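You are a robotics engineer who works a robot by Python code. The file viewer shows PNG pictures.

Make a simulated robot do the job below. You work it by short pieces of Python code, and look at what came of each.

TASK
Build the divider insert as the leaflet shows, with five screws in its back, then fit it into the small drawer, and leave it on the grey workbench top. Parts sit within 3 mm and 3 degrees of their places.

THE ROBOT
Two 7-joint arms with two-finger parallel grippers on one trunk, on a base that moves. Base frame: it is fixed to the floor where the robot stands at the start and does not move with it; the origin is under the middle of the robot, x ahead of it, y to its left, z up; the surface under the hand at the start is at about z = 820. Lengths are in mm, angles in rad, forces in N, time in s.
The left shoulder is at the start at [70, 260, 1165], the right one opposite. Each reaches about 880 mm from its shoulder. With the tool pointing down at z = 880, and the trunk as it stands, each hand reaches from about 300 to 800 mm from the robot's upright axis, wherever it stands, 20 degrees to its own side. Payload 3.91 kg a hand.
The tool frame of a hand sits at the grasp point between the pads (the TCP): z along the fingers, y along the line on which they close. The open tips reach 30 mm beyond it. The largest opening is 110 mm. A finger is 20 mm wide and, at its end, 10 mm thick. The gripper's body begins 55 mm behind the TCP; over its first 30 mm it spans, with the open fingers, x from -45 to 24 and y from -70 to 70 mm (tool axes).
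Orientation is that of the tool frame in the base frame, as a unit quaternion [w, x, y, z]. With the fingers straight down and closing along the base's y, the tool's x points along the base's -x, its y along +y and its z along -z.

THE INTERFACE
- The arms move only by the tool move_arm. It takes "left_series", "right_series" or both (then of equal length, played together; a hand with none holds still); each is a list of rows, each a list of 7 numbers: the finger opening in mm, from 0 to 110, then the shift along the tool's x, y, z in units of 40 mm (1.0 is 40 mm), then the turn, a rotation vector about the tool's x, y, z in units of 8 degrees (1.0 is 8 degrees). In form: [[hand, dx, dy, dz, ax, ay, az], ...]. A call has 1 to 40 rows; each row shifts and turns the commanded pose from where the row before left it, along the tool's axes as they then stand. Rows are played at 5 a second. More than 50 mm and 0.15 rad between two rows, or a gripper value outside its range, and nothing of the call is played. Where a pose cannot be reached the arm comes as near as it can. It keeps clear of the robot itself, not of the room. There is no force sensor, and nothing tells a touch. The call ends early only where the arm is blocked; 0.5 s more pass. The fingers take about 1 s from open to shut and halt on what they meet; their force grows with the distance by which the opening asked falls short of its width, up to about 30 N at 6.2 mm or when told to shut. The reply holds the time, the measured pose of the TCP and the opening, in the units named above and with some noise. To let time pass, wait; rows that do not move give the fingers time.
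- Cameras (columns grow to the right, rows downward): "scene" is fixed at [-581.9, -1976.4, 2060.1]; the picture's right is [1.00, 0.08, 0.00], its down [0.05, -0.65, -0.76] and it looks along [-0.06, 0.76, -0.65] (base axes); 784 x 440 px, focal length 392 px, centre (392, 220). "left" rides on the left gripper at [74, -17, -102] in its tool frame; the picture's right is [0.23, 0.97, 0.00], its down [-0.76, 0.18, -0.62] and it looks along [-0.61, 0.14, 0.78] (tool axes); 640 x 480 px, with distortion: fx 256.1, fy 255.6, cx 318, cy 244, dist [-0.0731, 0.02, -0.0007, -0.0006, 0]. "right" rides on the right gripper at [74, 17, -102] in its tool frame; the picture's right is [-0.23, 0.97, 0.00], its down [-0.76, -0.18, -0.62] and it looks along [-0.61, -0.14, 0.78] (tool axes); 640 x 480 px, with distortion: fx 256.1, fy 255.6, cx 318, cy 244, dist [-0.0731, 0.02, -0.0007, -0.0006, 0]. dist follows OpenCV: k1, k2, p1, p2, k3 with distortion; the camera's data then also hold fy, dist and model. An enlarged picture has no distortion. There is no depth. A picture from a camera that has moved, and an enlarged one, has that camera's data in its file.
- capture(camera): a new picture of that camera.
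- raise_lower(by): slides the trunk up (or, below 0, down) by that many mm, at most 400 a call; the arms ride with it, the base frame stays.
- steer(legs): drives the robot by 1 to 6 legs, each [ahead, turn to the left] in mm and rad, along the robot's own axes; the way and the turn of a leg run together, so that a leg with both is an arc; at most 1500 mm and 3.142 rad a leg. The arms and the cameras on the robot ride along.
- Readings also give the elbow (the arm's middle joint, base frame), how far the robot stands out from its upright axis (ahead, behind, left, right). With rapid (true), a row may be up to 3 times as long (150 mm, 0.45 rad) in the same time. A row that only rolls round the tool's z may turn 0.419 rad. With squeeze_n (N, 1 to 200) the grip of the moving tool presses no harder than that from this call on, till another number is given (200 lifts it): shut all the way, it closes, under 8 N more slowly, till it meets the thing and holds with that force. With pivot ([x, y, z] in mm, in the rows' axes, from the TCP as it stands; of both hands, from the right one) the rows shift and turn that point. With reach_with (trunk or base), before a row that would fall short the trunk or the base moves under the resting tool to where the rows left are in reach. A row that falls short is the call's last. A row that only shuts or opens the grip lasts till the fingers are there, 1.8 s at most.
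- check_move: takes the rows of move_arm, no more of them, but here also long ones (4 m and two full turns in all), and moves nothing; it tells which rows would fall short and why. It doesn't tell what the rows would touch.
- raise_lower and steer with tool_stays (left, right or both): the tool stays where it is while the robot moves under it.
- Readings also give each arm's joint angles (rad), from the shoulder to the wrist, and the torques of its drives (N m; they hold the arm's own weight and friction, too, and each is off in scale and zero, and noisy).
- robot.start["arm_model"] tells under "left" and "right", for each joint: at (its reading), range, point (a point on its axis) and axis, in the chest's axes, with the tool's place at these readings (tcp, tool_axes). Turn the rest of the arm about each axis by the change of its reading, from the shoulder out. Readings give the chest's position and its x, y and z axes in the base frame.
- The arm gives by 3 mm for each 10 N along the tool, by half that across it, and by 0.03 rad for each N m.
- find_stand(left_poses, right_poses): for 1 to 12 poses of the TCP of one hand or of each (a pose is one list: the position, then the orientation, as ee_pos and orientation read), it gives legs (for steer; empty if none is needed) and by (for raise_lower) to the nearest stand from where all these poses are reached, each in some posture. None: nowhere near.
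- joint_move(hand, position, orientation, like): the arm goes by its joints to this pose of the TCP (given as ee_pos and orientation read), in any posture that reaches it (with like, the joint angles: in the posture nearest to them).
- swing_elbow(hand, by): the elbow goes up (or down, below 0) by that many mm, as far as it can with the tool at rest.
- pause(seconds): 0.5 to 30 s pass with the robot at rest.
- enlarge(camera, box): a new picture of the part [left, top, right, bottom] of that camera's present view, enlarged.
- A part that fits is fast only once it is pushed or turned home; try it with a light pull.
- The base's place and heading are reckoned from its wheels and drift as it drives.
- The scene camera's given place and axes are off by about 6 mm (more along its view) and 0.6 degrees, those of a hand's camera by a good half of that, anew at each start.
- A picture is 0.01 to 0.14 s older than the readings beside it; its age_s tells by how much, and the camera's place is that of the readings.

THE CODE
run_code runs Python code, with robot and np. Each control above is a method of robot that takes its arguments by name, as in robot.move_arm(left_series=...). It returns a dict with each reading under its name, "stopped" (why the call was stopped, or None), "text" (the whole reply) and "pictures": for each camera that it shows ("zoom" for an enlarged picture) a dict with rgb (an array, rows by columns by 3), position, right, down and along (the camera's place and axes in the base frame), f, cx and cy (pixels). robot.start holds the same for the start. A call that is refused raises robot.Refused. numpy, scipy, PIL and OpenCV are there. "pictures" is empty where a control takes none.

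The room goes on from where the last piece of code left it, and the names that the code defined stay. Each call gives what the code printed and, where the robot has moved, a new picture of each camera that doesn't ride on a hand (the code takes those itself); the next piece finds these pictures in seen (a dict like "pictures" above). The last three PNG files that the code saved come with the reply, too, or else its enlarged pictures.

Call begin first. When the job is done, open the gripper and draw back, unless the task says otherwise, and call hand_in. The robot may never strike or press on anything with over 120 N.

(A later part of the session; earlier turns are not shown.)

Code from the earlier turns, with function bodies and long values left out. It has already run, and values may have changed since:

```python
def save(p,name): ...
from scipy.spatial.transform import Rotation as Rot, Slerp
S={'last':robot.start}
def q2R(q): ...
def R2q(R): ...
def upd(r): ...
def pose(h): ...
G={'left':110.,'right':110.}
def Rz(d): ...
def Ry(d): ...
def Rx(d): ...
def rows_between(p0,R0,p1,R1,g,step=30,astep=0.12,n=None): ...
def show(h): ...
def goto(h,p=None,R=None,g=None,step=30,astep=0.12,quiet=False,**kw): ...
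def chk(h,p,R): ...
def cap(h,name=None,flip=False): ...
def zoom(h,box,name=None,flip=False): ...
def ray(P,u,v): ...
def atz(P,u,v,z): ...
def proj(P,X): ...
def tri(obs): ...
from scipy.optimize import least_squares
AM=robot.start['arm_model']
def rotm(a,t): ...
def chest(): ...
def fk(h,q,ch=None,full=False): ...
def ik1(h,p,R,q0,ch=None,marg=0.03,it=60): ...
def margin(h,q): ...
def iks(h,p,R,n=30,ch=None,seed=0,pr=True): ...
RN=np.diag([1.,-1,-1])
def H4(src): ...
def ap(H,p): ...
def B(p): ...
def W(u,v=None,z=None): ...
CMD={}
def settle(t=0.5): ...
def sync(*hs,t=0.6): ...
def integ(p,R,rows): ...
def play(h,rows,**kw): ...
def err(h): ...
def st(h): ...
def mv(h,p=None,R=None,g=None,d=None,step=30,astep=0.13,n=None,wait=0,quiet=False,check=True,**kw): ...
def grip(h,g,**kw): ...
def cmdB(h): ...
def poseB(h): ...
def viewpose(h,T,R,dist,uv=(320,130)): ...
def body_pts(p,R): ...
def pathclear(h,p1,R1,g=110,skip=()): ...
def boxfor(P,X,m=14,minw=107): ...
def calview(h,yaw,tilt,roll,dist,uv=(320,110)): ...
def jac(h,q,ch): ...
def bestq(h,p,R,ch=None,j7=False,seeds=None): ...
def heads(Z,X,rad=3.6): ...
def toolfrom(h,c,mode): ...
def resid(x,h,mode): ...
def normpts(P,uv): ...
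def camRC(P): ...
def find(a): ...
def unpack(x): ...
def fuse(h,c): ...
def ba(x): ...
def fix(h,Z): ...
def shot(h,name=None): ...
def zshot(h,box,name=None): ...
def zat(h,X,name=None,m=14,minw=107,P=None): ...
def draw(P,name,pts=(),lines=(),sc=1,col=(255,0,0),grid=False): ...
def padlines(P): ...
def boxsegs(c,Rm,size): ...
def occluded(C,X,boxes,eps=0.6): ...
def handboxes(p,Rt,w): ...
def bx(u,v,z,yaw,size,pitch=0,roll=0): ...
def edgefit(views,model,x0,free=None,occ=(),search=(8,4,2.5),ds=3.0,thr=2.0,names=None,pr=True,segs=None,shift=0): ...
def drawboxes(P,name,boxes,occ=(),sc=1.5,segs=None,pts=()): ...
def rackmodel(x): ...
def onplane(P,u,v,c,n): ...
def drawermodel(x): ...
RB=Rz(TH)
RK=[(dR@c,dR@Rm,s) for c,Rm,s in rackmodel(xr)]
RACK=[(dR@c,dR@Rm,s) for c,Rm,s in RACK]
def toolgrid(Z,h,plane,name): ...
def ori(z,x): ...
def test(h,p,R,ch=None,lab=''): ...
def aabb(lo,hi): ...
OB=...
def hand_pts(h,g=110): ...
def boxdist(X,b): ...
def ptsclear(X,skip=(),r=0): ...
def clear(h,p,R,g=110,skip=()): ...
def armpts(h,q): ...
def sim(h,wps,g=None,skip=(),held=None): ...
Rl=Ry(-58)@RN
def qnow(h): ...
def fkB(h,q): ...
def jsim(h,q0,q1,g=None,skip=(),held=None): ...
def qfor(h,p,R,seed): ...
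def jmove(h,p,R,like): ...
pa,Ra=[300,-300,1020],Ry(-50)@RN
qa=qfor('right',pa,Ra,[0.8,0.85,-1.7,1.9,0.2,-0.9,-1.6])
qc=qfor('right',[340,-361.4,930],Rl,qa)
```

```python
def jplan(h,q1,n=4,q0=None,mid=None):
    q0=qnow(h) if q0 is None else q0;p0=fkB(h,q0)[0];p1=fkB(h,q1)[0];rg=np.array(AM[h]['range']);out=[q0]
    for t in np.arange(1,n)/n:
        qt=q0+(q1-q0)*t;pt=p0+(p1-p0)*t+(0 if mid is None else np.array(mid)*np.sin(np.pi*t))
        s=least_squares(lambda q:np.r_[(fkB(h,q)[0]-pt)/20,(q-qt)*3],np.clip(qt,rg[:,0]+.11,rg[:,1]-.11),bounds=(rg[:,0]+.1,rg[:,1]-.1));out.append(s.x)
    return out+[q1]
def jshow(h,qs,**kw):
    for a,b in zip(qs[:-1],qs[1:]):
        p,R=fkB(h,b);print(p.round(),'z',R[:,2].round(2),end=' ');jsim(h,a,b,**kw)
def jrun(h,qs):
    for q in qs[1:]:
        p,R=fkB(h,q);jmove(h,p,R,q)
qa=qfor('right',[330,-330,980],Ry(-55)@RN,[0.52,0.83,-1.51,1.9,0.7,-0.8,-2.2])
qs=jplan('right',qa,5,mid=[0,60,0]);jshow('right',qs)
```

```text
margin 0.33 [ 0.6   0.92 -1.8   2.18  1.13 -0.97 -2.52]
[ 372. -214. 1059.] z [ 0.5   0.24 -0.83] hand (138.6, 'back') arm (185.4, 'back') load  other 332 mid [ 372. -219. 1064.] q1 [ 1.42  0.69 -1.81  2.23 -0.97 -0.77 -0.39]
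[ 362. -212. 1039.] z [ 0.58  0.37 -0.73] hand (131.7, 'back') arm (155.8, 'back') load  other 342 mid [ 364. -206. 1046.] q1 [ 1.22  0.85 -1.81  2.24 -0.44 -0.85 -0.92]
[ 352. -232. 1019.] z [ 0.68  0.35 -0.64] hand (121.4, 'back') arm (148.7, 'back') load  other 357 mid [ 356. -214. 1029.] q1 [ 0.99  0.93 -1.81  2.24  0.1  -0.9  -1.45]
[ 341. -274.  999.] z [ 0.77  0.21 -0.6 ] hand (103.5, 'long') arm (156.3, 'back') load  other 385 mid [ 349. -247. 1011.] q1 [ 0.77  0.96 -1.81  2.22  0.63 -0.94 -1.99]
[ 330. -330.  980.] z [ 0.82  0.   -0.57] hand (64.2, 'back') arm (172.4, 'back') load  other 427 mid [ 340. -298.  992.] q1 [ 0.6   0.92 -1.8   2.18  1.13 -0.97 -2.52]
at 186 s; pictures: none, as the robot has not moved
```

```python
jrun('right',qs)
sim('right',[([335,-361.4,940],Rl),([418,-361.4,882],Rl),([418,-361.4,960],Rl)],g=36)
E1=shot('right');drawboxes(E1,'r.png',RK,RACK)
```

```text
R B [ 371.8 -215.1 1059.4] x [0.85 0.02 0.52] z [ 0.502  0.233 -0.833] w 36.4 err [ 0.1 -1.   0.1] [-0.19  0.1  -0.11] q [ 1.42  0.68 -1.8   2.22 -0.98 -0.78 -0.38]
R B [ 361.6 -213.2 1040.3] x [ 0.79 -0.04  0.61] z [ 0.576  0.367 -0.73 ] w 36.4 err [-0.6  0.1 -0.2] [ 0.13  0.13 -0.07] q [ 1.22  0.85 -1.81  2.23 -0.43 -0.84 -0.93]
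R B [ 351.3 -233.2 1023.2] x [ 0.71 -0.1   0.7 ] z [ 0.682  0.347 -0.644] w 36.4 err [-0.5 -1.   1. ] [ 0.02  0.05 -0.14] q [ 0.95  0.94 -1.75  2.24  0.06 -0.9  -1.45]
R B [ 340.5 -276.  1003.6] x [ 0.63 -0.09  0.77] z [ 0.769  0.214 -0.602] w 36.4 err [-0.8 -1.5  1.2] [0.03 0.36 0.04] q [ 0.72  0.97 -1.72  2.24  0.56 -0.94 -1.97]
R B [ 329.5 -331.6  980.1] x [ 0.57 -0.    0.82] z [ 0.819 -0.002 -0.574] w 36.4 err [-0.7 -0.9  0.5] [ 0.04  0.05 -0.18] q [ 0.54  0.93 -1.71  2.18  1.09 -0.96 -2.52]
[ 335. -361.  940.] hand (37.0, 'back') arm (161.7, 'chest') load  other 477 q [ 0.53  0.96 -1.75  2.01  0.99 -0.79 -2.32] e 0
[ 418. -361.  882.] hand (4.6, 'rack') arm (87.8, 'chest') load  other 519 q [ 0.63  0.82 -1.71  1.64  0.65 -0.7  -1.97] e 0
[ 418. -361.  960.] hand (11.1, 'rack') arm (87.7, 'chest') load  other 502 q [ 0.72  0.94 -1.68  1.9   0.6  -0.85 -2.02] e 0
every row is in reach
at 196 s; pictures: scene, r.png
```

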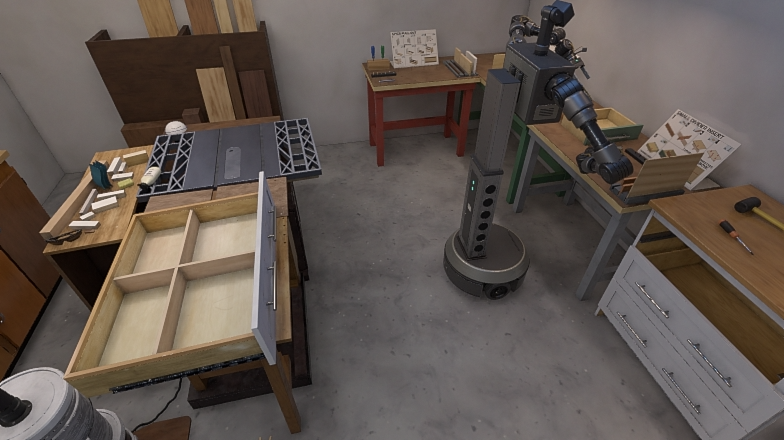

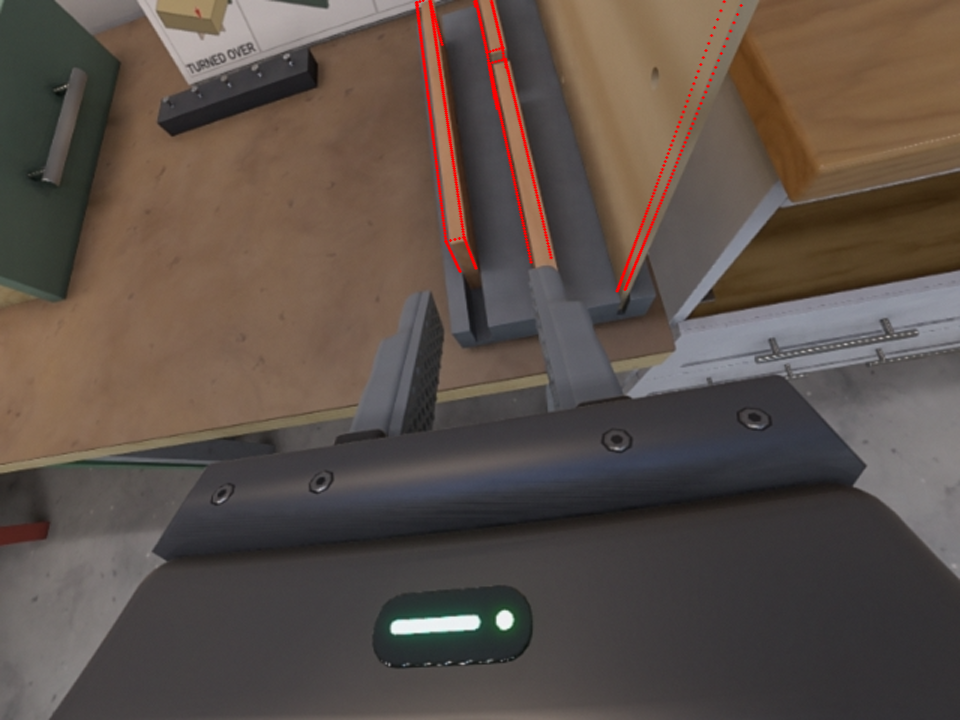

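```python
O=np.zeros(3)
def B(p): return RB.T@(np.asarray(p,float)-O)
def W(p): return RB@np.array(p,float)+O
def err(h):
    p,R=pose(h);return RB.T@(p-CMD[h][0]),RB.T@np.degrees(Rot.from_matrix(R@CMD[h][1].T).as_rotvec())
def st(h):
    p,R=poseB(h);r=S['last'];e=err(h)
    print(h[0].upper(),'B',p.round(1),'x',R[:,0].round(2),'z',R[:,2].round(3),'w',r[h+'_width'],'err',e[0].round(1),e[1].round(2),'q',np.round(r[h+'_joint angles'],2))
def mv(h,p=None,R=None,g=None,d=None,step=30,astep=0.13,n=None,wait=0,quiet=False,check=True,**kw):
    p0,R0=CMD[h]
    p1=p0.copy() if p is None else W(p)
    if d is not None: p1=p1+RB@np.array(d,float)
    R1=R0 if R is None else RB@R
    rows=rows_between(p0,R0,p1,R1,G[h] if g is None else g,step,astep,n)
    if check and (np.linalg.norm(p1-p0)>25 or np.linalg.norm(Rot.from_matrix(R0.T@R1).as_rotvec())>0.1):
        c=robot.check_move(**{h+'_series':rows_between(p0,R0,p1,R1,rows[0][0],n=min(40,len(rows)))})
        if 'every row is in reach' not in c['text']: raise RuntimeError(c['text'])
    r=play(h,rows,**kw)
    if r['stopped']: st(h); raise RuntimeError('stopped: '+str(r['stopped']))
    if wait: settle(wait)
    if not quiet: st(h)
    return r
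def xform(boxes,x,about):
    Rm=Rot.from_rotvec(np.radians(x[3:6])).as_matrix();about=np.array(about,float)
    return [(about+Rm@(c-about)+x[:3],Rm@Rb,s) for c,Rb,s in boxes]
def relocate(views,boxes,occ=(),search=(8,4,2.5),names=None,free=[0,1,5]):
    """shift the bench frame so that the known boxes are where they were"""
    global O,RB
    ab=np.mean([b[0] for b in boxes],0)
    x=edgefit(views,lambda x:xform(boxes,x,ab),np.zeros(6),free=free,occ=occ,search=search,names=names)
    Rm=Rz(x[5]);O=O+RB@(ab+np.r_[x[:2],0]-Rm@ab);RB=RB@Rm
def tool(h):
    """fused tool pose"""
    P=shot(h);return P['tp'],P['tR']
def fine(h,p,R=None,tol=0.5,it=3,atol=0.2,pr=True):
    p=np.array(p,float);R=cmdB(h)[1] if R is None else R
    for i in range(it+1):
        settle(0.6);pt,Rt=tool(h);e=p-pt;ea=Rot.from_matrix(R@Rt.T).as_rotvec()
        if (np.linalg.norm(e)<tol and np.degrees(np.linalg.norm(ea))<atol) or i==it: break
        pc,Rc=cmdB(h);mv(h,pc+e*0.85,Rot.from_rotvec(ea*0.8).as_matrix()@Rc,quiet=True)
    if pr: print('fine',h,i,e.round(2),np.degrees(ea).round(2))
    return pt,Rt
mv('right',[345,-361.4,945],Rl,wait=1)
E2=shot('right');E3=zshot('right',[220,0,520,225])
relocate([E2,E3],RK,RACK,names=[None,'z1.png'])
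```

```text
R B [ 342.8 -360.6  944.2] x [ 0.53 -0.01  0.85] z [ 0.849 -0.001 -0.529] w 36.4 err [-2.2  0.8 -0.8] [ 0.24 -0.09 -0.22] q [ 0.55  0.96 -1.73  2.01  0.95 -0.8  -2.29]
fit [-2.47 -1.84  0.    0.    0.   -0.21] n 1019 med px 0.16
at 198 s; pictures: scene, z1.png
```

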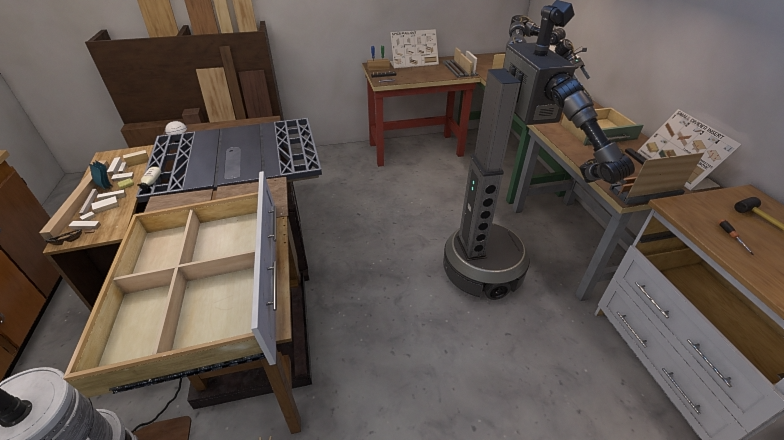

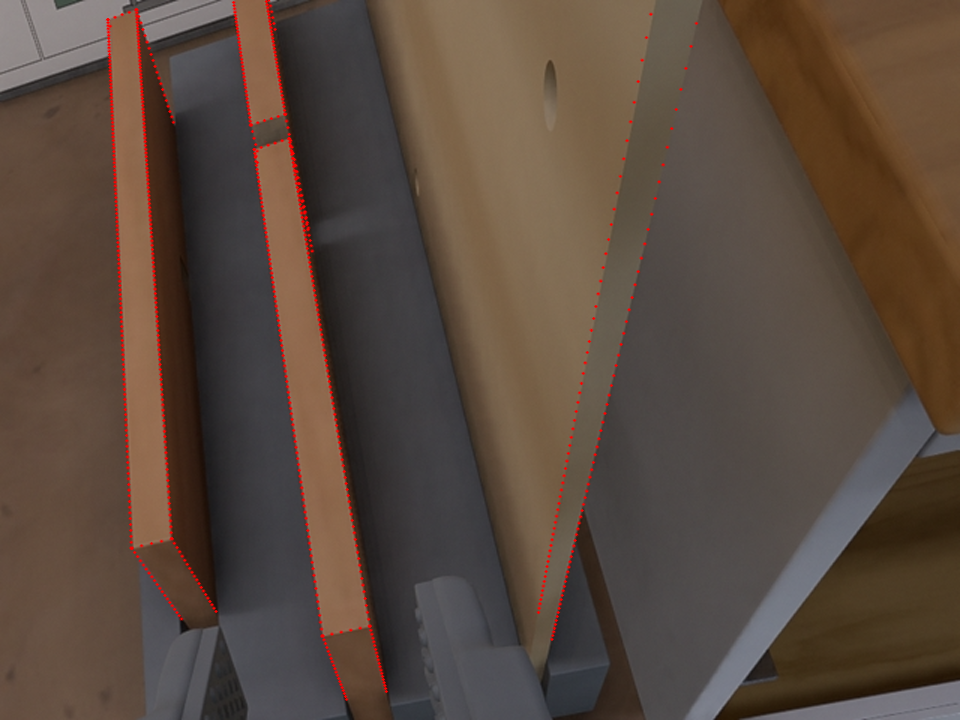

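```python
mv('right',[385,-361.4,903],Rl,step=15)
fine('right',[385,-361.4,903],Rl,tol=0.8)
mv('right',d=[33,0,-21],step=10)
fine('right',[418,-361.4,882],Rl,tol=0.7)
grip('right',0,squeeze_n=200);settle();st('right')
E4=shot('right');drawboxes(E4,'r.png',RK,RACK)
mv('right',d=[0,0,12],step=4,wait=0.6)
E5=shot('right');drawboxes(E5,'r2.png',RK,RACK)
```

```text
R B [ 386.6 -361.5  903.8] x [ 0.53 -0.    0.85] z [ 0.849  0.002 -0.529] w 36.4 err [ 1.6 -0.1  0.8] [ 0.24 -0.09 -0.02] q [ 0.6   0.88 -1.74  1.79  0.78 -0.75 -2.08]
fine right 3 [ 0.61  0.3  -0.06] [-0.08  0.44 -0.06]
R B [ 417.8 -361.8  881.7] x [0.52 0.   0.85] z [ 0.852  0.004 -0.524] w 36.4 err [ 0.  -1.1  0.4] [ 0.14 -0.18  0.38] q [ 0.62  0.82 -1.71  1.64  0.68 -0.7  -1.98]
fine right 3 [0.21 0.2  0.97] [-0.12 -0.04 -0.01]
R B [ 416.6 -362.   881.4] x [ 0.53 -0.    0.85] z [ 0.848  0.001 -0.53 ] w 12.2 err [-0.9 -0.8 -0. ] [0.1  0.07 0.01] q [ 0.63  0.83 -1.71  1.64  0.66 -0.7  -1.97]
R B [ 416.7 -363.1  893.9] x [0.53 0.   0.85] z [ 0.846 -0.001 -0.532] w 12.2 err [-0.8 -1.9  0.5] [-0.14  0.2   0.01] q [ 0.64  0.84 -1.7   1.69  0.66 -0.73 -1.99]
at 212 s; pictures: scene, r.png, r2.png
```

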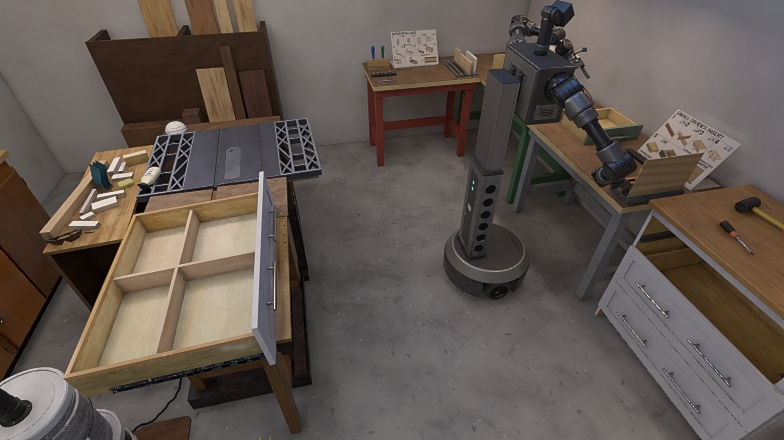

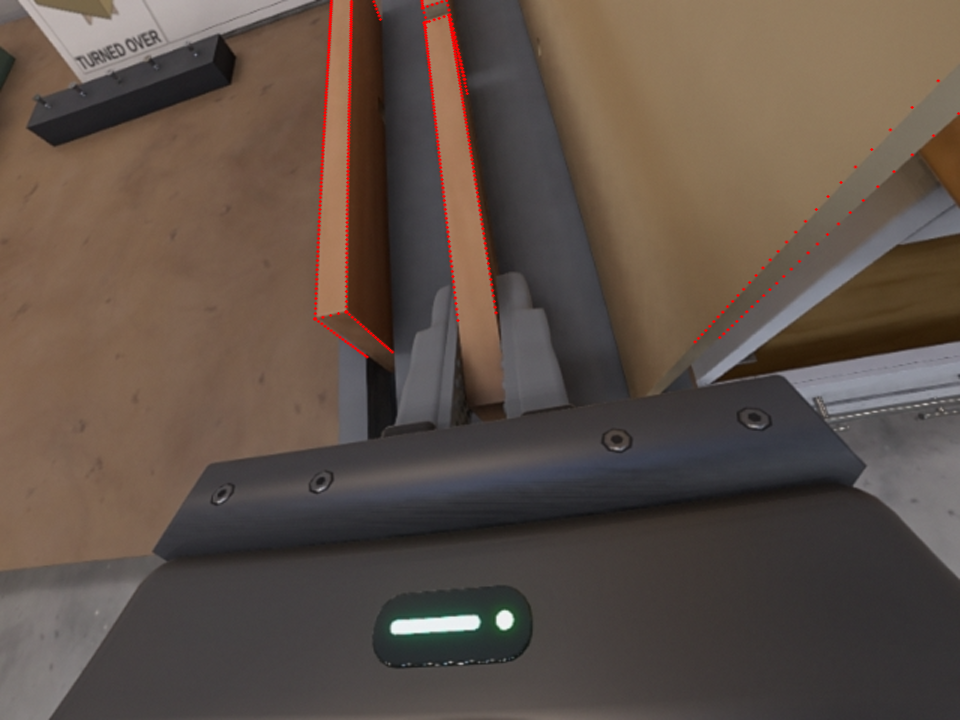

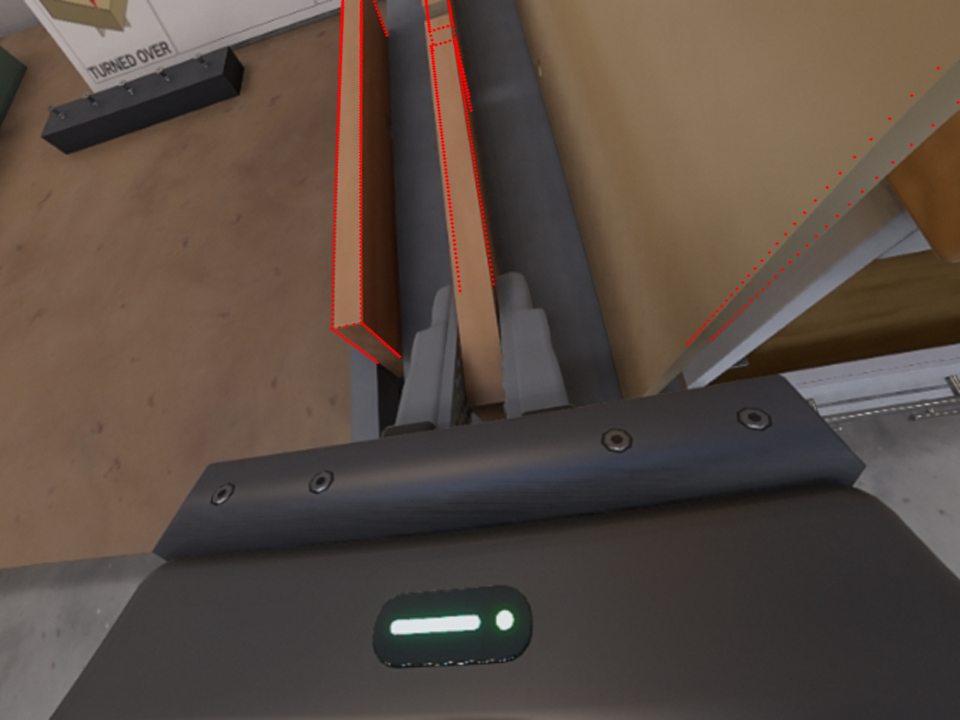

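```python
Hh=64.
def partboxes(name,H=None):
    H=H or Hh;I=np.eye(3)
    if name=='long': # origin: middle of its lower edge, slot up at x=+30
        return [aabb([-164.7,-6,0],[23.6,6,H]),aabb([36.4,-6,0],[164.7,6,H]),aabb([23.6,-6,0],[36.4,6,H/2-0.5])]
    if name=='cross': # along its own x, slot down at x=+25
        return [aabb([-124.6,-6,0],[18.6,6,H]),aabb([31.4,-6,0],[124.6,6,H]),aabb([18.6,-6,H/2+0.5],[31.4,6,H])]
    if name=='back': return [aabb([-165,-125,-5],[165,125,0])]
def place(boxes,T): return [(T[0]+T[1]@c,T[1]@Rb,s) for c,Rb,s in boxes]
def mul(A,Bb): return (A[0]+A[1]@Bb[0],A[1]@Bb[1])
def inv(A): return (-A[1].T@A[0],A[1].T)
def boxpts(boxes): return np.vstack([np.linspace(a,b,max(2,int(np.linalg.norm(b-a)/15))) for bb in boxes for a,b,_,_ in boxsegs(*bb)])
TL=(np.array([561.2,-361.4,892.2-Hh]),np.eye(3))
HR=mul(inv((E4['tp'],E4['tR'])),TL);print(HR)
OB['long']=[];held=boxpts(place(partboxes('long'),HR))
sim('right',[([412,-361.4,985],Rl),([400,-250,990],Rl),([380,-200,1000],Rz(25)@Rl),([340,-190,1000],Rz(60)@Rl)],g=12,held=held)
```

```text
(array([ 31.161,  -0.433, 149.413]), array([[ 0.53 , -0.002,  0.848],
       [-0.   , -1.   , -0.002],
       [ 0.848,  0.001, -0.53 ]]))
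[ 412. -361.  985.] hand (13.0, 'back') arm (89.1, 'chest') load (-4.8, 'rack') other 494 q [ 0.73  0.98 -1.67  2.    0.6  -0.9  -2.05] e 0
[ 400. -250.  990.] hand (19.7, 'back') arm (103.7, 'back') load (41.9, 'cross') other 390 q [ 0.65  0.66 -1.68  2.03  1.17 -1.09 -2.64] e 0
[ 380. -200. 1000.] hand (88.3, 'cross') arm (157.7, 'back') load (72.1, 'cross') other 370 q [ 0.82  0.81 -1.78  2.11  0.49 -0.85 -2.2 ] e 0
[ 340. -190. 1000.] hand (114.7, 'back') arm (107.0, 'back') load (92.9, 'drawer') other 373 q [ 1.04  0.93 -1.89  2.04  0.05 -0.23 -2.15] e 0
every row is in reach
at 212 s; pictures: scene
```

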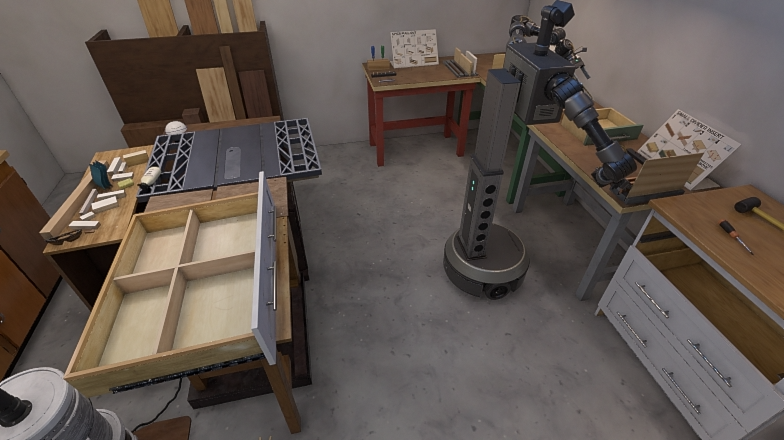

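```python
mv('right',d=[0,0,30],step=8)
mv('right',[412,-361.4,985],Rl,step=15)
sim('right',[([415,-250,975],Rl),([425,-90,940],Rl),([425,-90,874],Rl),([370,-90,910],Rl)],g=12,held=held)
E6=shot('right','r.png')
```

```text
R B [ 417.8 -360.9  922.6] x [0.53 0.   0.85] z [ 0.846 -0.001 -0.532] w 12.2 err [ 0.3  0.3 -0.8] [-0.14  0.2   0.01] q [ 0.69  0.89 -1.72  1.79  0.65 -0.79 -2.  ]
R B [ 411.8 -361.   986.3] x [0.53 0.   0.85] z [ 0.846 -0.001 -0.532] w 12.2 err [-0.2  0.4  1.3] [-0.14  0.17  0.03] q [ 0.74  0.98 -1.68  2.    0.6  -0.9  -2.05]
[ 415. -250.  975.] hand (18.5, 'back') arm (102.5, 'back') load (34.5, 'cross') other 396 q [ 0.69  0.67 -1.7   1.95  0.99 -1.08 -2.42] e 0
[425. -90. 940.] hand (76.7, 'cross') arm (164.4, 'back') load (37.3, 'strip') other 277 q [ 0.65  0.2  -1.74  1.59  1.21 -1.14 -2.62] e 0
[425. -90. 874.] hand (29.6, 'table') arm (127.2, 'table') load (0.1, 'strip') other 280 q [ 0.55  0.19 -1.68  1.38  0.97 -0.98 -2.38] e 0
[370. -90. 910.] hand (32.6, 'table') arm (132.0, 'table') load (4.1, 'table') other 303 q [ 0.45  0.18 -1.66  1.6   1.37 -0.98 -2.84] e 0
every row is in reach
at 214 s; pictures: scene, r.png
```

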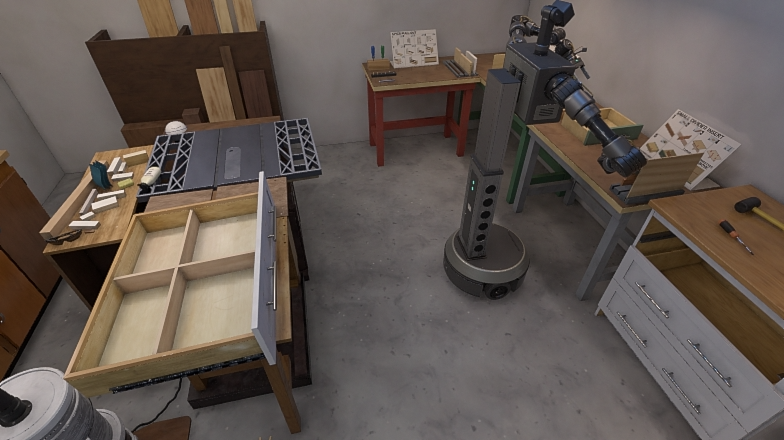

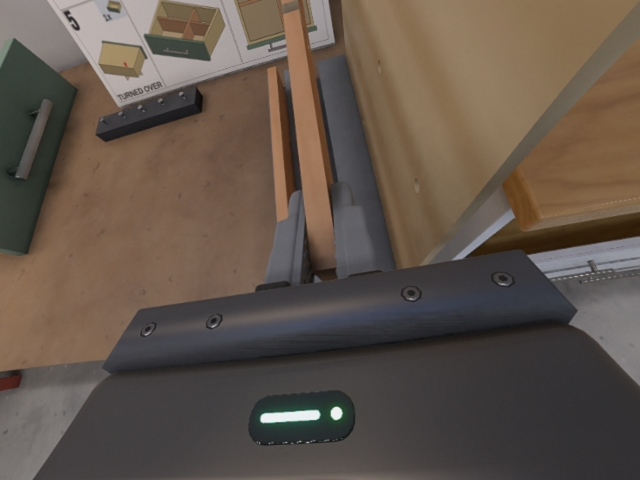

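```python
mv('right',[415,-250,980],Rl,step=20)
mv('right',[402,-90,950],Rl,step=20)
OB['load']=place(partboxes('long'),mul(cmdB('right'),HR))
Rq=Rz(-65)@Ry(-75)@RN
sim('left',[([450,140,1030],Rq)])
```

```text
R B [ 414.1 -249.   980.6] x [0.53 0.   0.85] z [ 0.846 -0.003 -0.533] w 12.2 err [-0.9  1.   0.6] [-0.23  0.24 -0.04] q [ 0.69  0.66 -1.7   1.97  1.02 -1.09 -2.46]
R B [400.8 -87.7 950.8] x [0.53 0.   0.85] z [ 0.846 -0.001 -0.532] w 12.2 err [-1.2  2.3  0.8] [-0.14  0.17  0.03] q [ 0.54  0.18 -1.63  1.67  1.41 -1.08 -2.93]
[ 450.  140. 1030.] hand (93.0, 'drawer') arm (190.9, 'drawer') load  other 126 q [ 1.13  0.89 -2.02  1.69  0.38  0.24 -2.02] e 0
every row is in reach
at 218 s; pictures: scene
```

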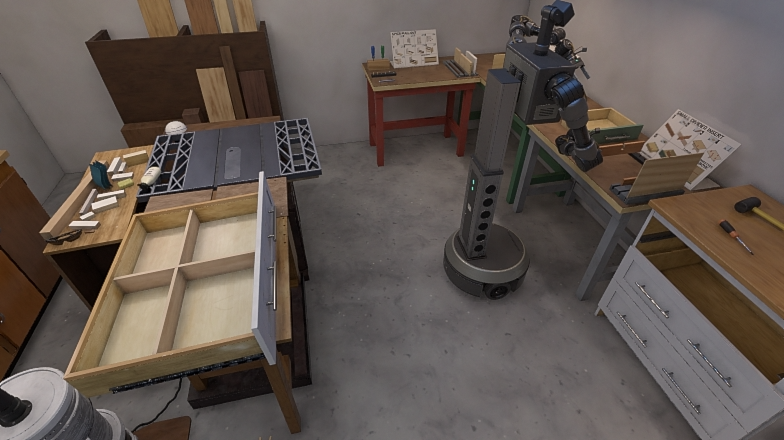

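```python
mv('left',[450,140,1030],Rq,wait=1)
def partsegs(name,T,H=None):
    """true edges of a slotted board"""
    H=H or Hh
    if name=='back': return boxsegs(*place(partboxes('back'),T)[0])
    if name=='long': pts=[(-164.7,0),(164.7,0),(164.7,H),(36.4,H),(36.4,H/2-.5),(23.6,H/2-.5),(23.6,H),(-164.7,H)]
    else: pts=[(-124.6,0),(18.6,0),(18.6,H/2+.5),(31.4,H/2+.5),(31.4,0),(124.6,0),(124.6,H),(-124.6,H)]
    n=len(pts);P3=lambda p,y:T[0]+T[1]@[p[0],y,p[1]];ns=[]
    for i in range(n):
        d=np.subtract(pts[(i+1)%n],pts[i]);d=d/np.linalg.norm(d);ns.append(T[1]@[d[1],0,-d[0]])
    o=[]
    for i in range(n):
        for s in (1,-1): o.append((P3(pts[i],6*s),P3(pts[(i+1)%n],6*s),ns[i],s*T[1][:,1]))
        o.append((P3(pts[i],6),P3(pts[i],-6),ns[i],ns[i-1]))
    return o
def dT(T,x): return (T[0]+x[:3],Rot.from_rotvec(np.radians(x[3:6])).as_matrix()@T[1])
def fitparts(views,parts,free=None,occ=(),names=None,search=(8,4,2.5),shift=0,pr=True):
    """parts: list of (name,T); returns new poses"""
    Ts=lambda x:[(n,dT(T,x[6*i:6*i+6])) for i,(n,T) in enumerate(parts)]
    x=edgefit(views,lambda x:[b for n,T in Ts(x) for b in place(partboxes(n),T)],np.zeros(6*len(parts)),free=free,occ=occ,names=names,search=search,shift=shift,pr=pr,segs=lambda x:[s for n,T in Ts(x) for s in partsegs(n,T)])
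    return [T for n,T in Ts(x)]
def hb(h):
    p,R=poseB(h);return handboxes(p,R,S['last'][h+'_width'])
def pT(T,lab=''): print(lab,T[0].round(2),'rot zyx',Rot.from_matrix(T[1]).as_euler('ZYX',degrees=True).round(2))
V2=shot('right');TL=mul((V2['tp'],V2['tR']),HR)
V1=zat('left',boxpts(place(partboxes('long'),TL)));V1['occ']=hb('right')
x=edgefit([V1,V2],lambda x:place(partboxes('long',x[6]),dT(TL,x)),[0,0,0,0,0,0,64],segs=lambda x:partsegs('long',dT(TL,x),x[6]),names=['z1.png',None])
```

```text
L B [ 451.4  136.8 1028.6] x [ 0.11 -0.24  0.97] z [ 0.409 -0.875 -0.261] w 109.7 err [ 1.4 -3.2 -1.4] [0.08 0.18 0.08] q [ 1.12  0.88 -2.    1.68  0.37  0.24 -2.02]
fit [-0.85 -0.96 -0.35 -0.66  0.03 -0.11 65.25] n 497 med px 0.07
at 221 s; pictures: scene, z1.png
```

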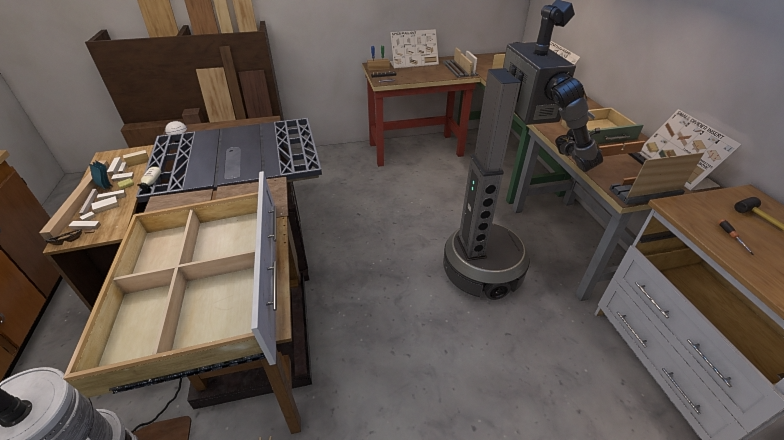

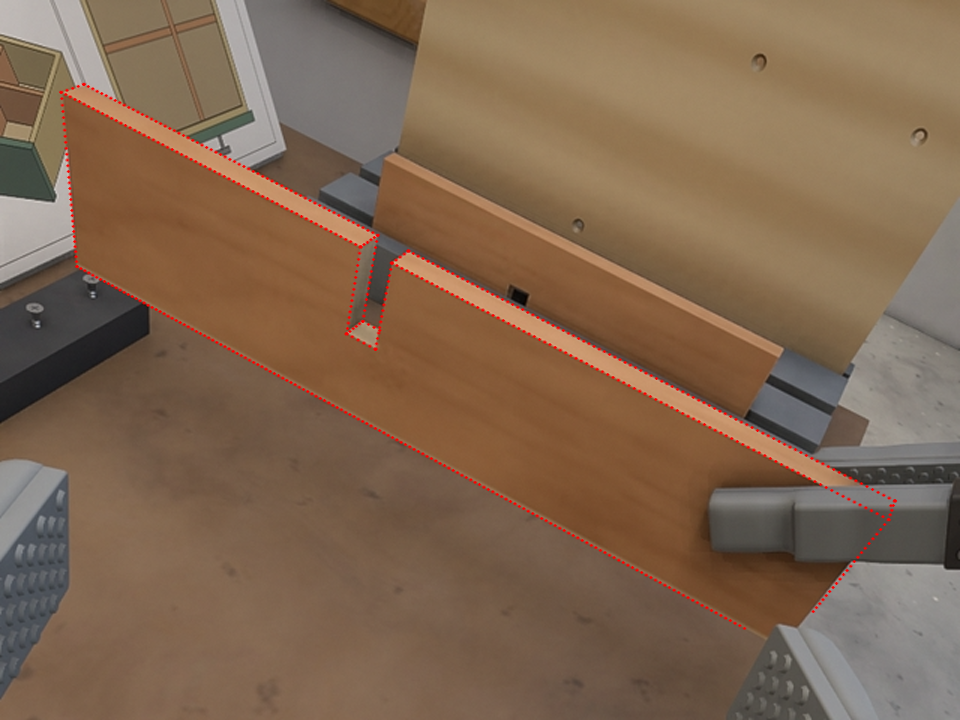

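```python
Hh=65.
TL=fitparts([V1,V2],[('long',TL)],free=[0,1,2,4,5])[0];pT(TL)
HR=mul(inv((V2['tp'],V2['tR'])),TL)
Tt=(np.array([543.,-90,824]),np.eye(3));pg,Rg=mul(Tt,inv(HR));print(pg)
mv('right',pg,Rg,step=12);fine('right',pg,Rg,tol=0.8,it=2)
mv('right',d=[0,0,-4.8],step=1.2,wait=0.6)
pT(mul(tool('right'),HR))
play('right',[[g,0,0,0,0,0,0] for g in (8,11,14,18,24,30,36,36)]);settle()
mv('right',d=np.array([-0.848,0,0.53])*75,step=12,wait=0.6)
V2=shot('right','r.png');TL=(np.array([543.,-90,820]),np.eye(3));V1=zat('left',boxpts(place(partboxes('long'),TL)));V1['occ']=hb('right')
TL=fitparts([V1,V2],[('long',TL)],names=['z1.png',None])[0];pT(TL)
```

```text
fit [-0.9  -0.35 -0.15  0.    0.08 -0.2 ] n 492 med px 0.17 
 [543.11 -88.22 897.65] rot zyx [-0.11  0.1  -0.22]
[400.639 -90.628 876.784]
R B [401.1 -87.2 877.1] x [0.53 0.   0.85] z [ 0.846 -0.001 -0.532] w 12.2 err [0.4 3.4 0.3] [-0.24  0.22 -0.15] q [ 0.47  0.18 -1.61  1.47  1.11 -0.95 -2.6 ]
fine right 2 [ 0.27 -0.33 -0.36] [-0.05 -0.02 -0.32]
R B [402.3 -90.3 874.1] x [0.53 0.   0.85] z [ 0.848  0.009 -0.53 ] w 12.2 err [1.1 0.5 2.1] [-0.06  0.17  0.18] q [ 0.46  0.19 -1.61  1.46  1.08 -0.93 -2.57]
 [543.61 -89.24 820.35] rot zyx [0.36 0.03 0.07]
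R B [339.3 -91.2 911.6] x [ 0.52 -0.    0.85] z [ 0.851  0.015 -0.524] w 36.2 err [ 1.6 -0.4 -0.2] [ 0.51 -0.17  0.26] q [ 0.36  0.19 -1.63  1.7   1.47 -0.9  -3.  ]
fit [-0.94 -0.87  0.58 -1.3   0.03  0.49] n 603 med px 0.17 
 [542.06 -90.87 820.58] rot zyx [ 0.49  0.03 -1.3 ]
at 234 s; pictures: scene, r.png, z1.png
```

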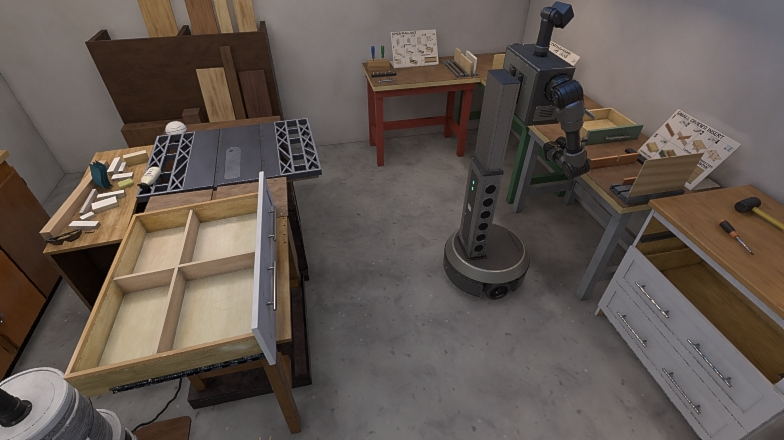

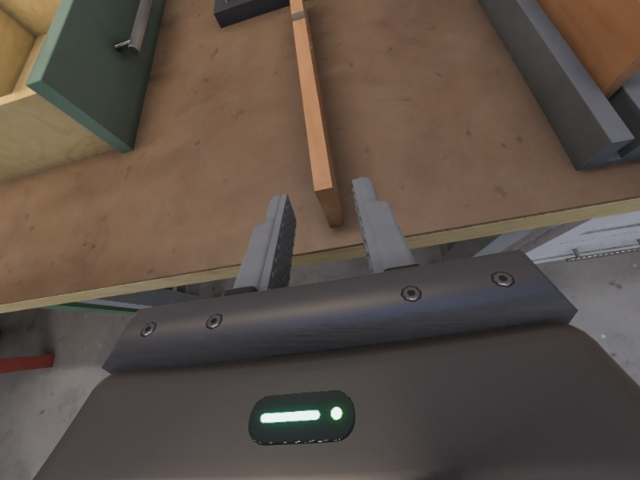

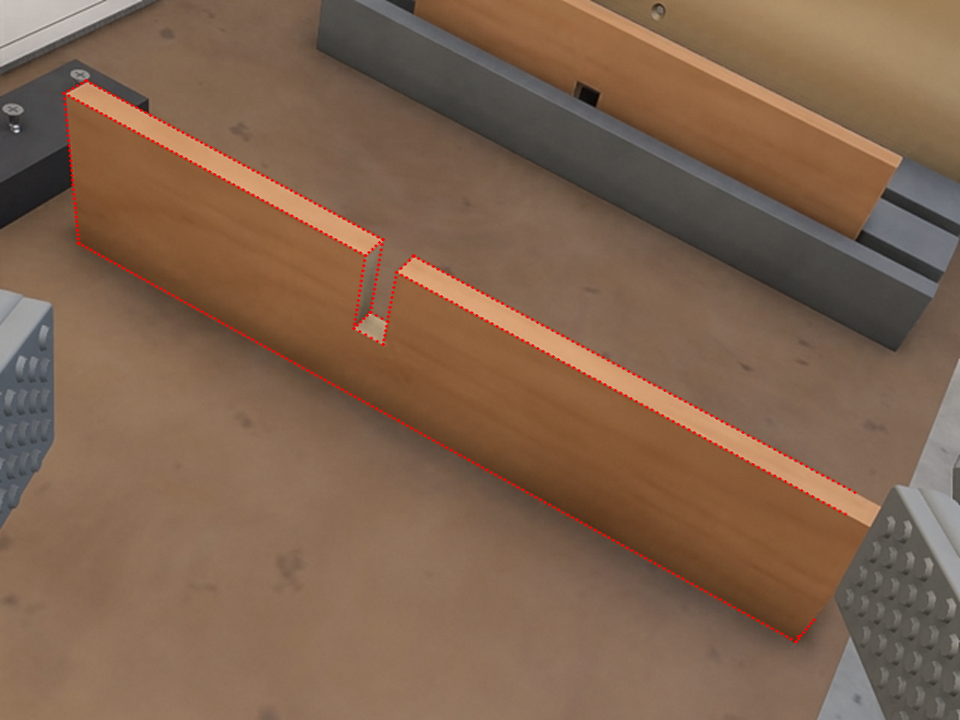

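```python
OB['load']=[];OB['long']=place(partboxes('long'),TL)
mv('left',[420,230,1130],Rz(-45)@Ry(-50)@RN)
qa=qfor('right',[370,-200,1100],Ry(-15)@RN,[1.9,0.3,-2.2,2.1,-1.0,-0.4,0.1])
qs=jplan('right',qa,6,mid=[-20,0,40]);jshow('right',qs)
```

```text
L B [ 420.2  228.8 1129.6] x [ 0.46 -0.45  0.77] z [ 0.546 -0.536 -0.644] w 109.7 err [ 0.2 -1.2 -0.4] [ 0.17 -0.06  0.38] q [ 1.6   1.19 -1.98  2.2  -0.35 -0.32 -1.59]
margin 0.38 [ 1.86  0.33 -2.11  2.13 -1.09 -0.25  0.12]
[ 337. -108.  959.] z [ 0.85  0.31 -0.42] hand (27.4, 'long') arm (181.8, 'long') load  other 266 mid [ 344. -100.  936.] q1 [ 0.5   0.46 -1.75  1.97  1.14 -0.78 -2.48]
[ 336. -124. 1005.] z [ 0.72  0.56 -0.41] hand (53.0, 'long') arm (183.4, 'back') load  other 269 mid [ 343. -111.  986.] q1 [ 0.77  0.69 -1.87  2.13  0.69 -0.69 -1.96]
[ 338. -141. 1041.] z [ 0.53  0.67 -0.52] hand (93.1, 'long') arm (144.9, 'back') load  other 264 mid [ 340. -124. 1027.] q1 [ 1.13  0.81 -1.97  2.21  0.17 -0.59 -1.44]
[ 345. -159. 1067.] z [ 0.34  0.59 -0.73] hand (128.5, 'long') arm (141.9, 'back') load  other 269 mid [ 339. -138. 1055.] q1 [ 1.52  0.75 -2.05  2.22 -0.36 -0.45 -0.92]
[ 356. -179. 1086.] z [ 0.24  0.3  -0.92] hand (159.1, 'long') arm (169.0, 'back') load  other 287 mid [ 346. -161. 1072.] q1 [ 1.78  0.52 -2.1   2.18 -0.79 -0.32 -0.4 ]
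[ 370. -200. 1100.] z [ 0.26  0.   -0.97] hand (175.0, 'back') arm (214.5, 'back') load  other 306 mid [ 361. -189. 1089.] q1 [ 1.86  0.33 -2.11  2.13 -1.09 -0.25  0.12]
at 235 s; pictures: scene
```

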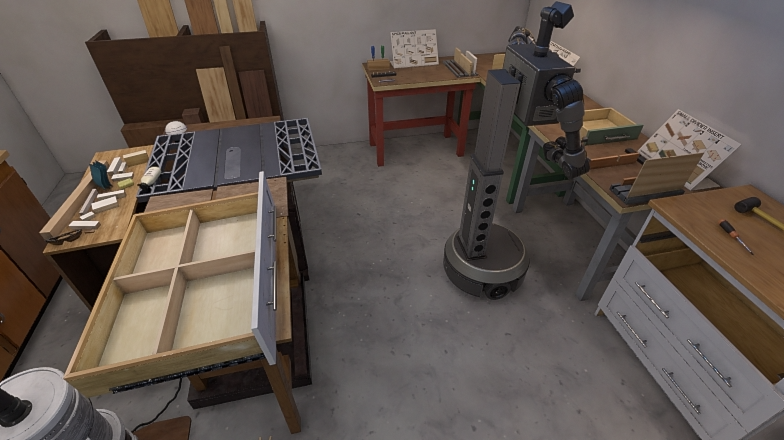

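```python
jrun('right',qs)
upd(robot.steer(legs=[[200,0]]));sync();print(S['last']['robot x, y, heading'])
mv('right',[530,-290,1080],Ry(-20)@RN,wait=1)
E1=shot('right');E2=zat('right',boxpts([RK[0]]),m=25,P=E1)
relocate([E1,E2],[RK[0],RK[3]],RACK,names=['r.png','z1.png'])
```

```text
R B [ 336.3 -106.8  959.6] x [ 0.48 -0.19  0.86] z [ 0.855  0.31  -0.417] w 36.2 err [-0.2  0.9  0.2] [-0.18  0.02 -0.08] q [ 0.51  0.46 -1.77  1.96  1.16 -0.78 -2.48]
R B [ 336.5 -123.6 1004.8] x [ 0.58 -0.16  0.8 ] z [ 0.722  0.556 -0.411] w 36.2 err [ 0.7 -0.3 -0.8] [-0.29 -0.21  0.11] q [ 0.73  0.7  -1.82  2.13  0.66 -0.68 -1.98]
R B [ 340.5 -137.8 1045.8] x [ 0.71 -0.02  0.7 ] z [ 0.533  0.669 -0.519] w 36.2 err [ 1.7  1.8 -0. ] [-0.12  0.03  0.01] q [ 1.07  0.83 -1.88  2.21  0.11 -0.6  -1.45]
R B [ 346.  -157.7 1072.5] x [0.82 0.2  0.53] z [ 0.333  0.588 -0.737] w 36.2 err [0.1 0.2 0.6] [-0.15  0.21 -0.  ] q [ 1.48  0.76 -1.97  2.22 -0.43 -0.45 -0.92]
R B [ 361.1 -180.2 1089. ] x [0.91 0.25 0.31] z [ 0.236  0.295 -0.926] w 36.2 err [ 2.2 -1.6 -0.2] [-0.12  0.27 -0.06] q [ 1.72  0.54 -2.04  2.16 -0.84 -0.32 -0.43]
R B [ 371.3 -197.9 1109.4] x [0.96 0.   0.26] z [ 0.262 -0.001 -0.965] w 36.2 err [ 0.4  0.5 -0. ] [-0.08 -0.22  0.16] q [ 1.86  0.33 -2.1   2.13 -1.09 -0.26  0.12]
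[111.1, 1.9, 0.255]
R B [ 530.2 -290.4 1078.9] x [0.94 0.   0.34] z [ 0.34   0.007 -0.941] w 36.2 err [ 0.2 -0.4 -1.1] [0.33 0.15 0.34] q [ 1.81  0.57 -2.19  2.36 -1.1  -0.54  0.07]
fit [-0.86 -3.03  0.    0.    0.   -0.05] n 308 med px 0.15
at 251 s; pictures: scene, r.png, z1.png
```

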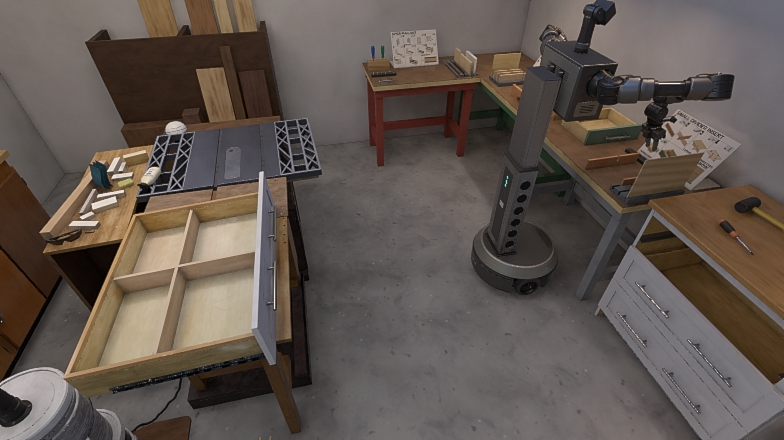

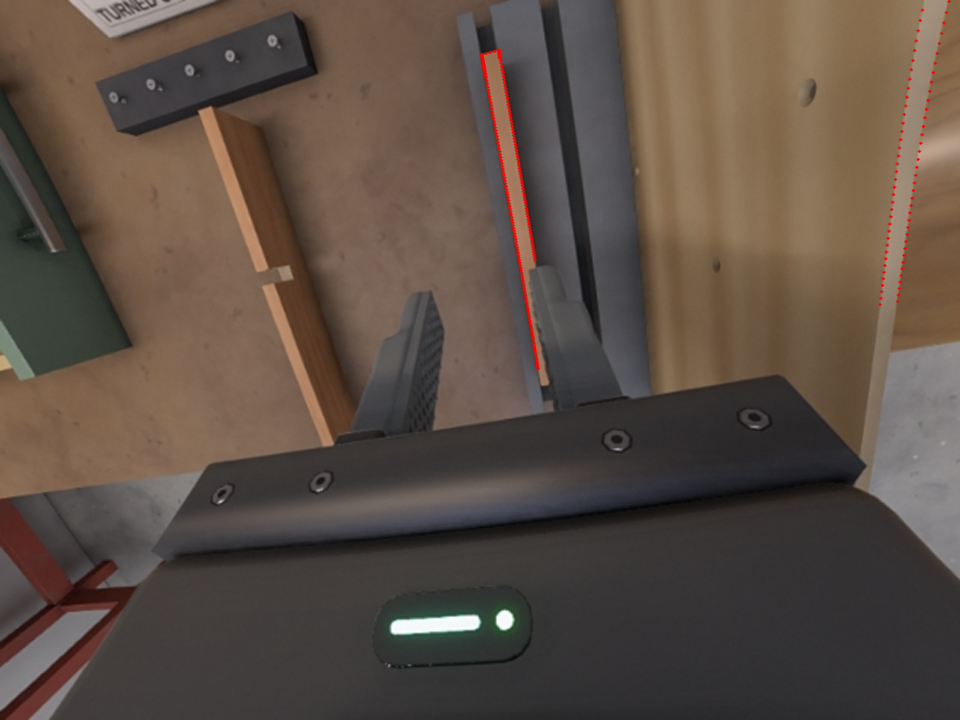

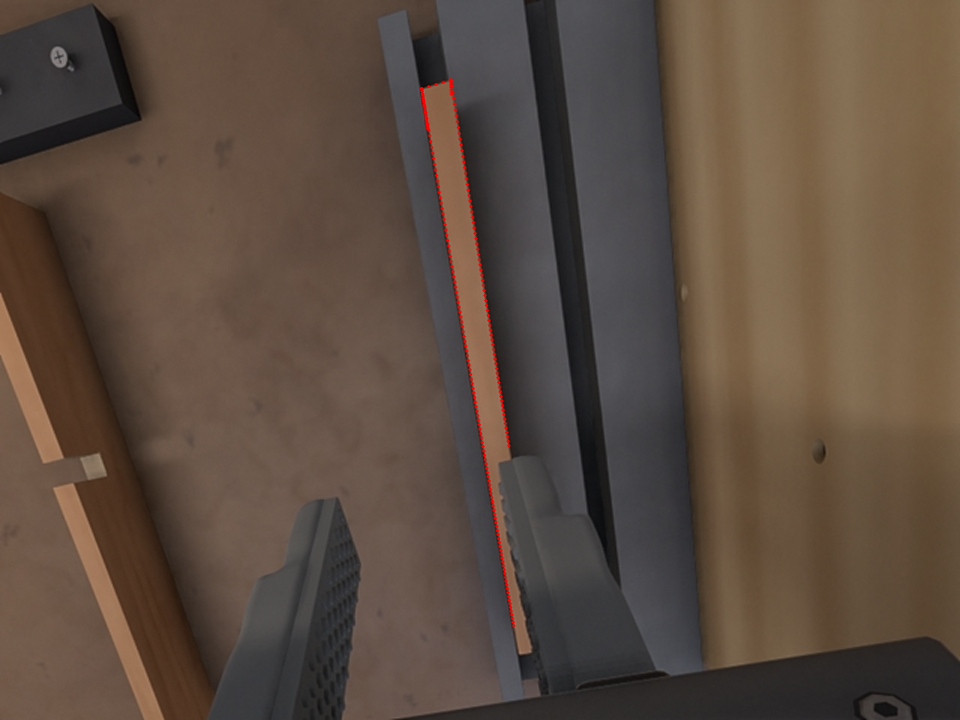

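```python
TC=(np.array([560.7,-311.3,892-Hh]),np.eye(3))
sim('right',[([551,-311.3,950],RN),([551,-311.3,887],RN)],g=36)
mv('right',[551,-311.3,950],RN,step=20);fine('right',[551,-311.3,950],RN,tol=0.8,it=2)
mv('right',d=[0,0,-63],step=12);fine('right',[551,-311.3,887],RN,tol=0.6,it=2)
grip('right',0);settle();st('right')
E4=shot('right');HR=mul(inv((E4['tp'],E4['tR'])),TC)
mv('right',d=[0,0,30],step=8);mv('right',d=[0,0,70],step=20,wait=0.5)
OB['cross']=[];E5=shot('right');drawboxes(E5,'r.png',place(partboxes('cross'),mul((E5['tp'],E5['tR']),HR)))
held=boxpts(place(partboxes('cross'),HR))
sim('right',[([560,-200,990],Rz(20)@RN),([572,-126,975],Rz(90)@RN)],g=12,held=held)
```

```text
[ 551. -311.  950.] hand (35.6, 'cross') arm (64.7, 'back') load  other 395 q [ 1.54  0.56 -2.22  1.84 -0.93 -0.2  -0.38] e 0
[ 551. -311.  887.] hand (4.0, 'rack') arm (46.9, 'back') load  other 419 q [ 1.4   0.52 -2.25  1.69 -0.83 -0.23 -0.48] e 0
every row is in reach
R B [ 552.8 -310.3  948.7] x [1. 0. 0.] z [ 0.003  0.004 -1.   ] w 36.2 err [ 1.8  1.  -1.3] [ 0.21 -0.15  0.07] q [ 1.52  0.58 -2.16  1.84 -0.97 -0.2  -0.4 ]
fine right 2 [0.21 0.34 0.51] [ 0.18 -0.36  0.02]
R B [ 551.4 -310.9  885.4] x [ 1.   -0.   -0.01] z [-0.009 -0.003 -1.   ] w 36.2 err [ 1.1  0.5 -1.8] [-0.16  0.25 -0.21] q [ 1.38  0.53 -2.19  1.68 -0.88 -0.23 -0.5 ]
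fine right 2 [ 0.14 -0.15 -0.16] [-0.18  0.15  0.03]
R B [ 550.7 -310.9  886.6] x [1. 0. 0.] z [ 0.     0.002 -1.   ] w 11.8 err [-0.8  0.1 -1.2] [ 0.11 -0.04 -0.04] q [ 1.38  0.54 -2.19  1.69 -0.87 -0.24 -0.5 ]
R B [ 551.3 -310.7  918.4] x [ 1. -0.  0.] z [ 0.001  0.004 -1.   ] w 11.7 err [-0.1  0.3  0.6] [ 0.23 -0.06 -0.15] q [ 1.44  0.56 -2.17  1.76 -0.92 -0.23 -0.45]
R B [ 550.1 -310.9  988.5] x [ 1. -0.  0.] z [ 0.001  0.004 -1.   ] w 11.7 err [-1.3  0.2  0.7] [ 0.23 -0.06 -0.15] q [ 1.6   0.6  -2.15  1.93 -1.03 -0.16 -0.34]
[ 560. -200.  990.] hand (55.0, 'back') arm (95.3, 'back') load (70.1, 'long') other 299 q [ 1.59  0.31 -2.11  1.85 -1.05 -0.12 -0.46] e 0
[ 572. -126.  975.] hand (62.8, 'long') arm (186.8, 'back') load (29.2, 'long') other 186 q [ 1.62  0.06 -2.23  1.7  -0.91 -0.03 -1.57] e 0
every row is in reach
at 264 s; pictures: scene, r.png
```

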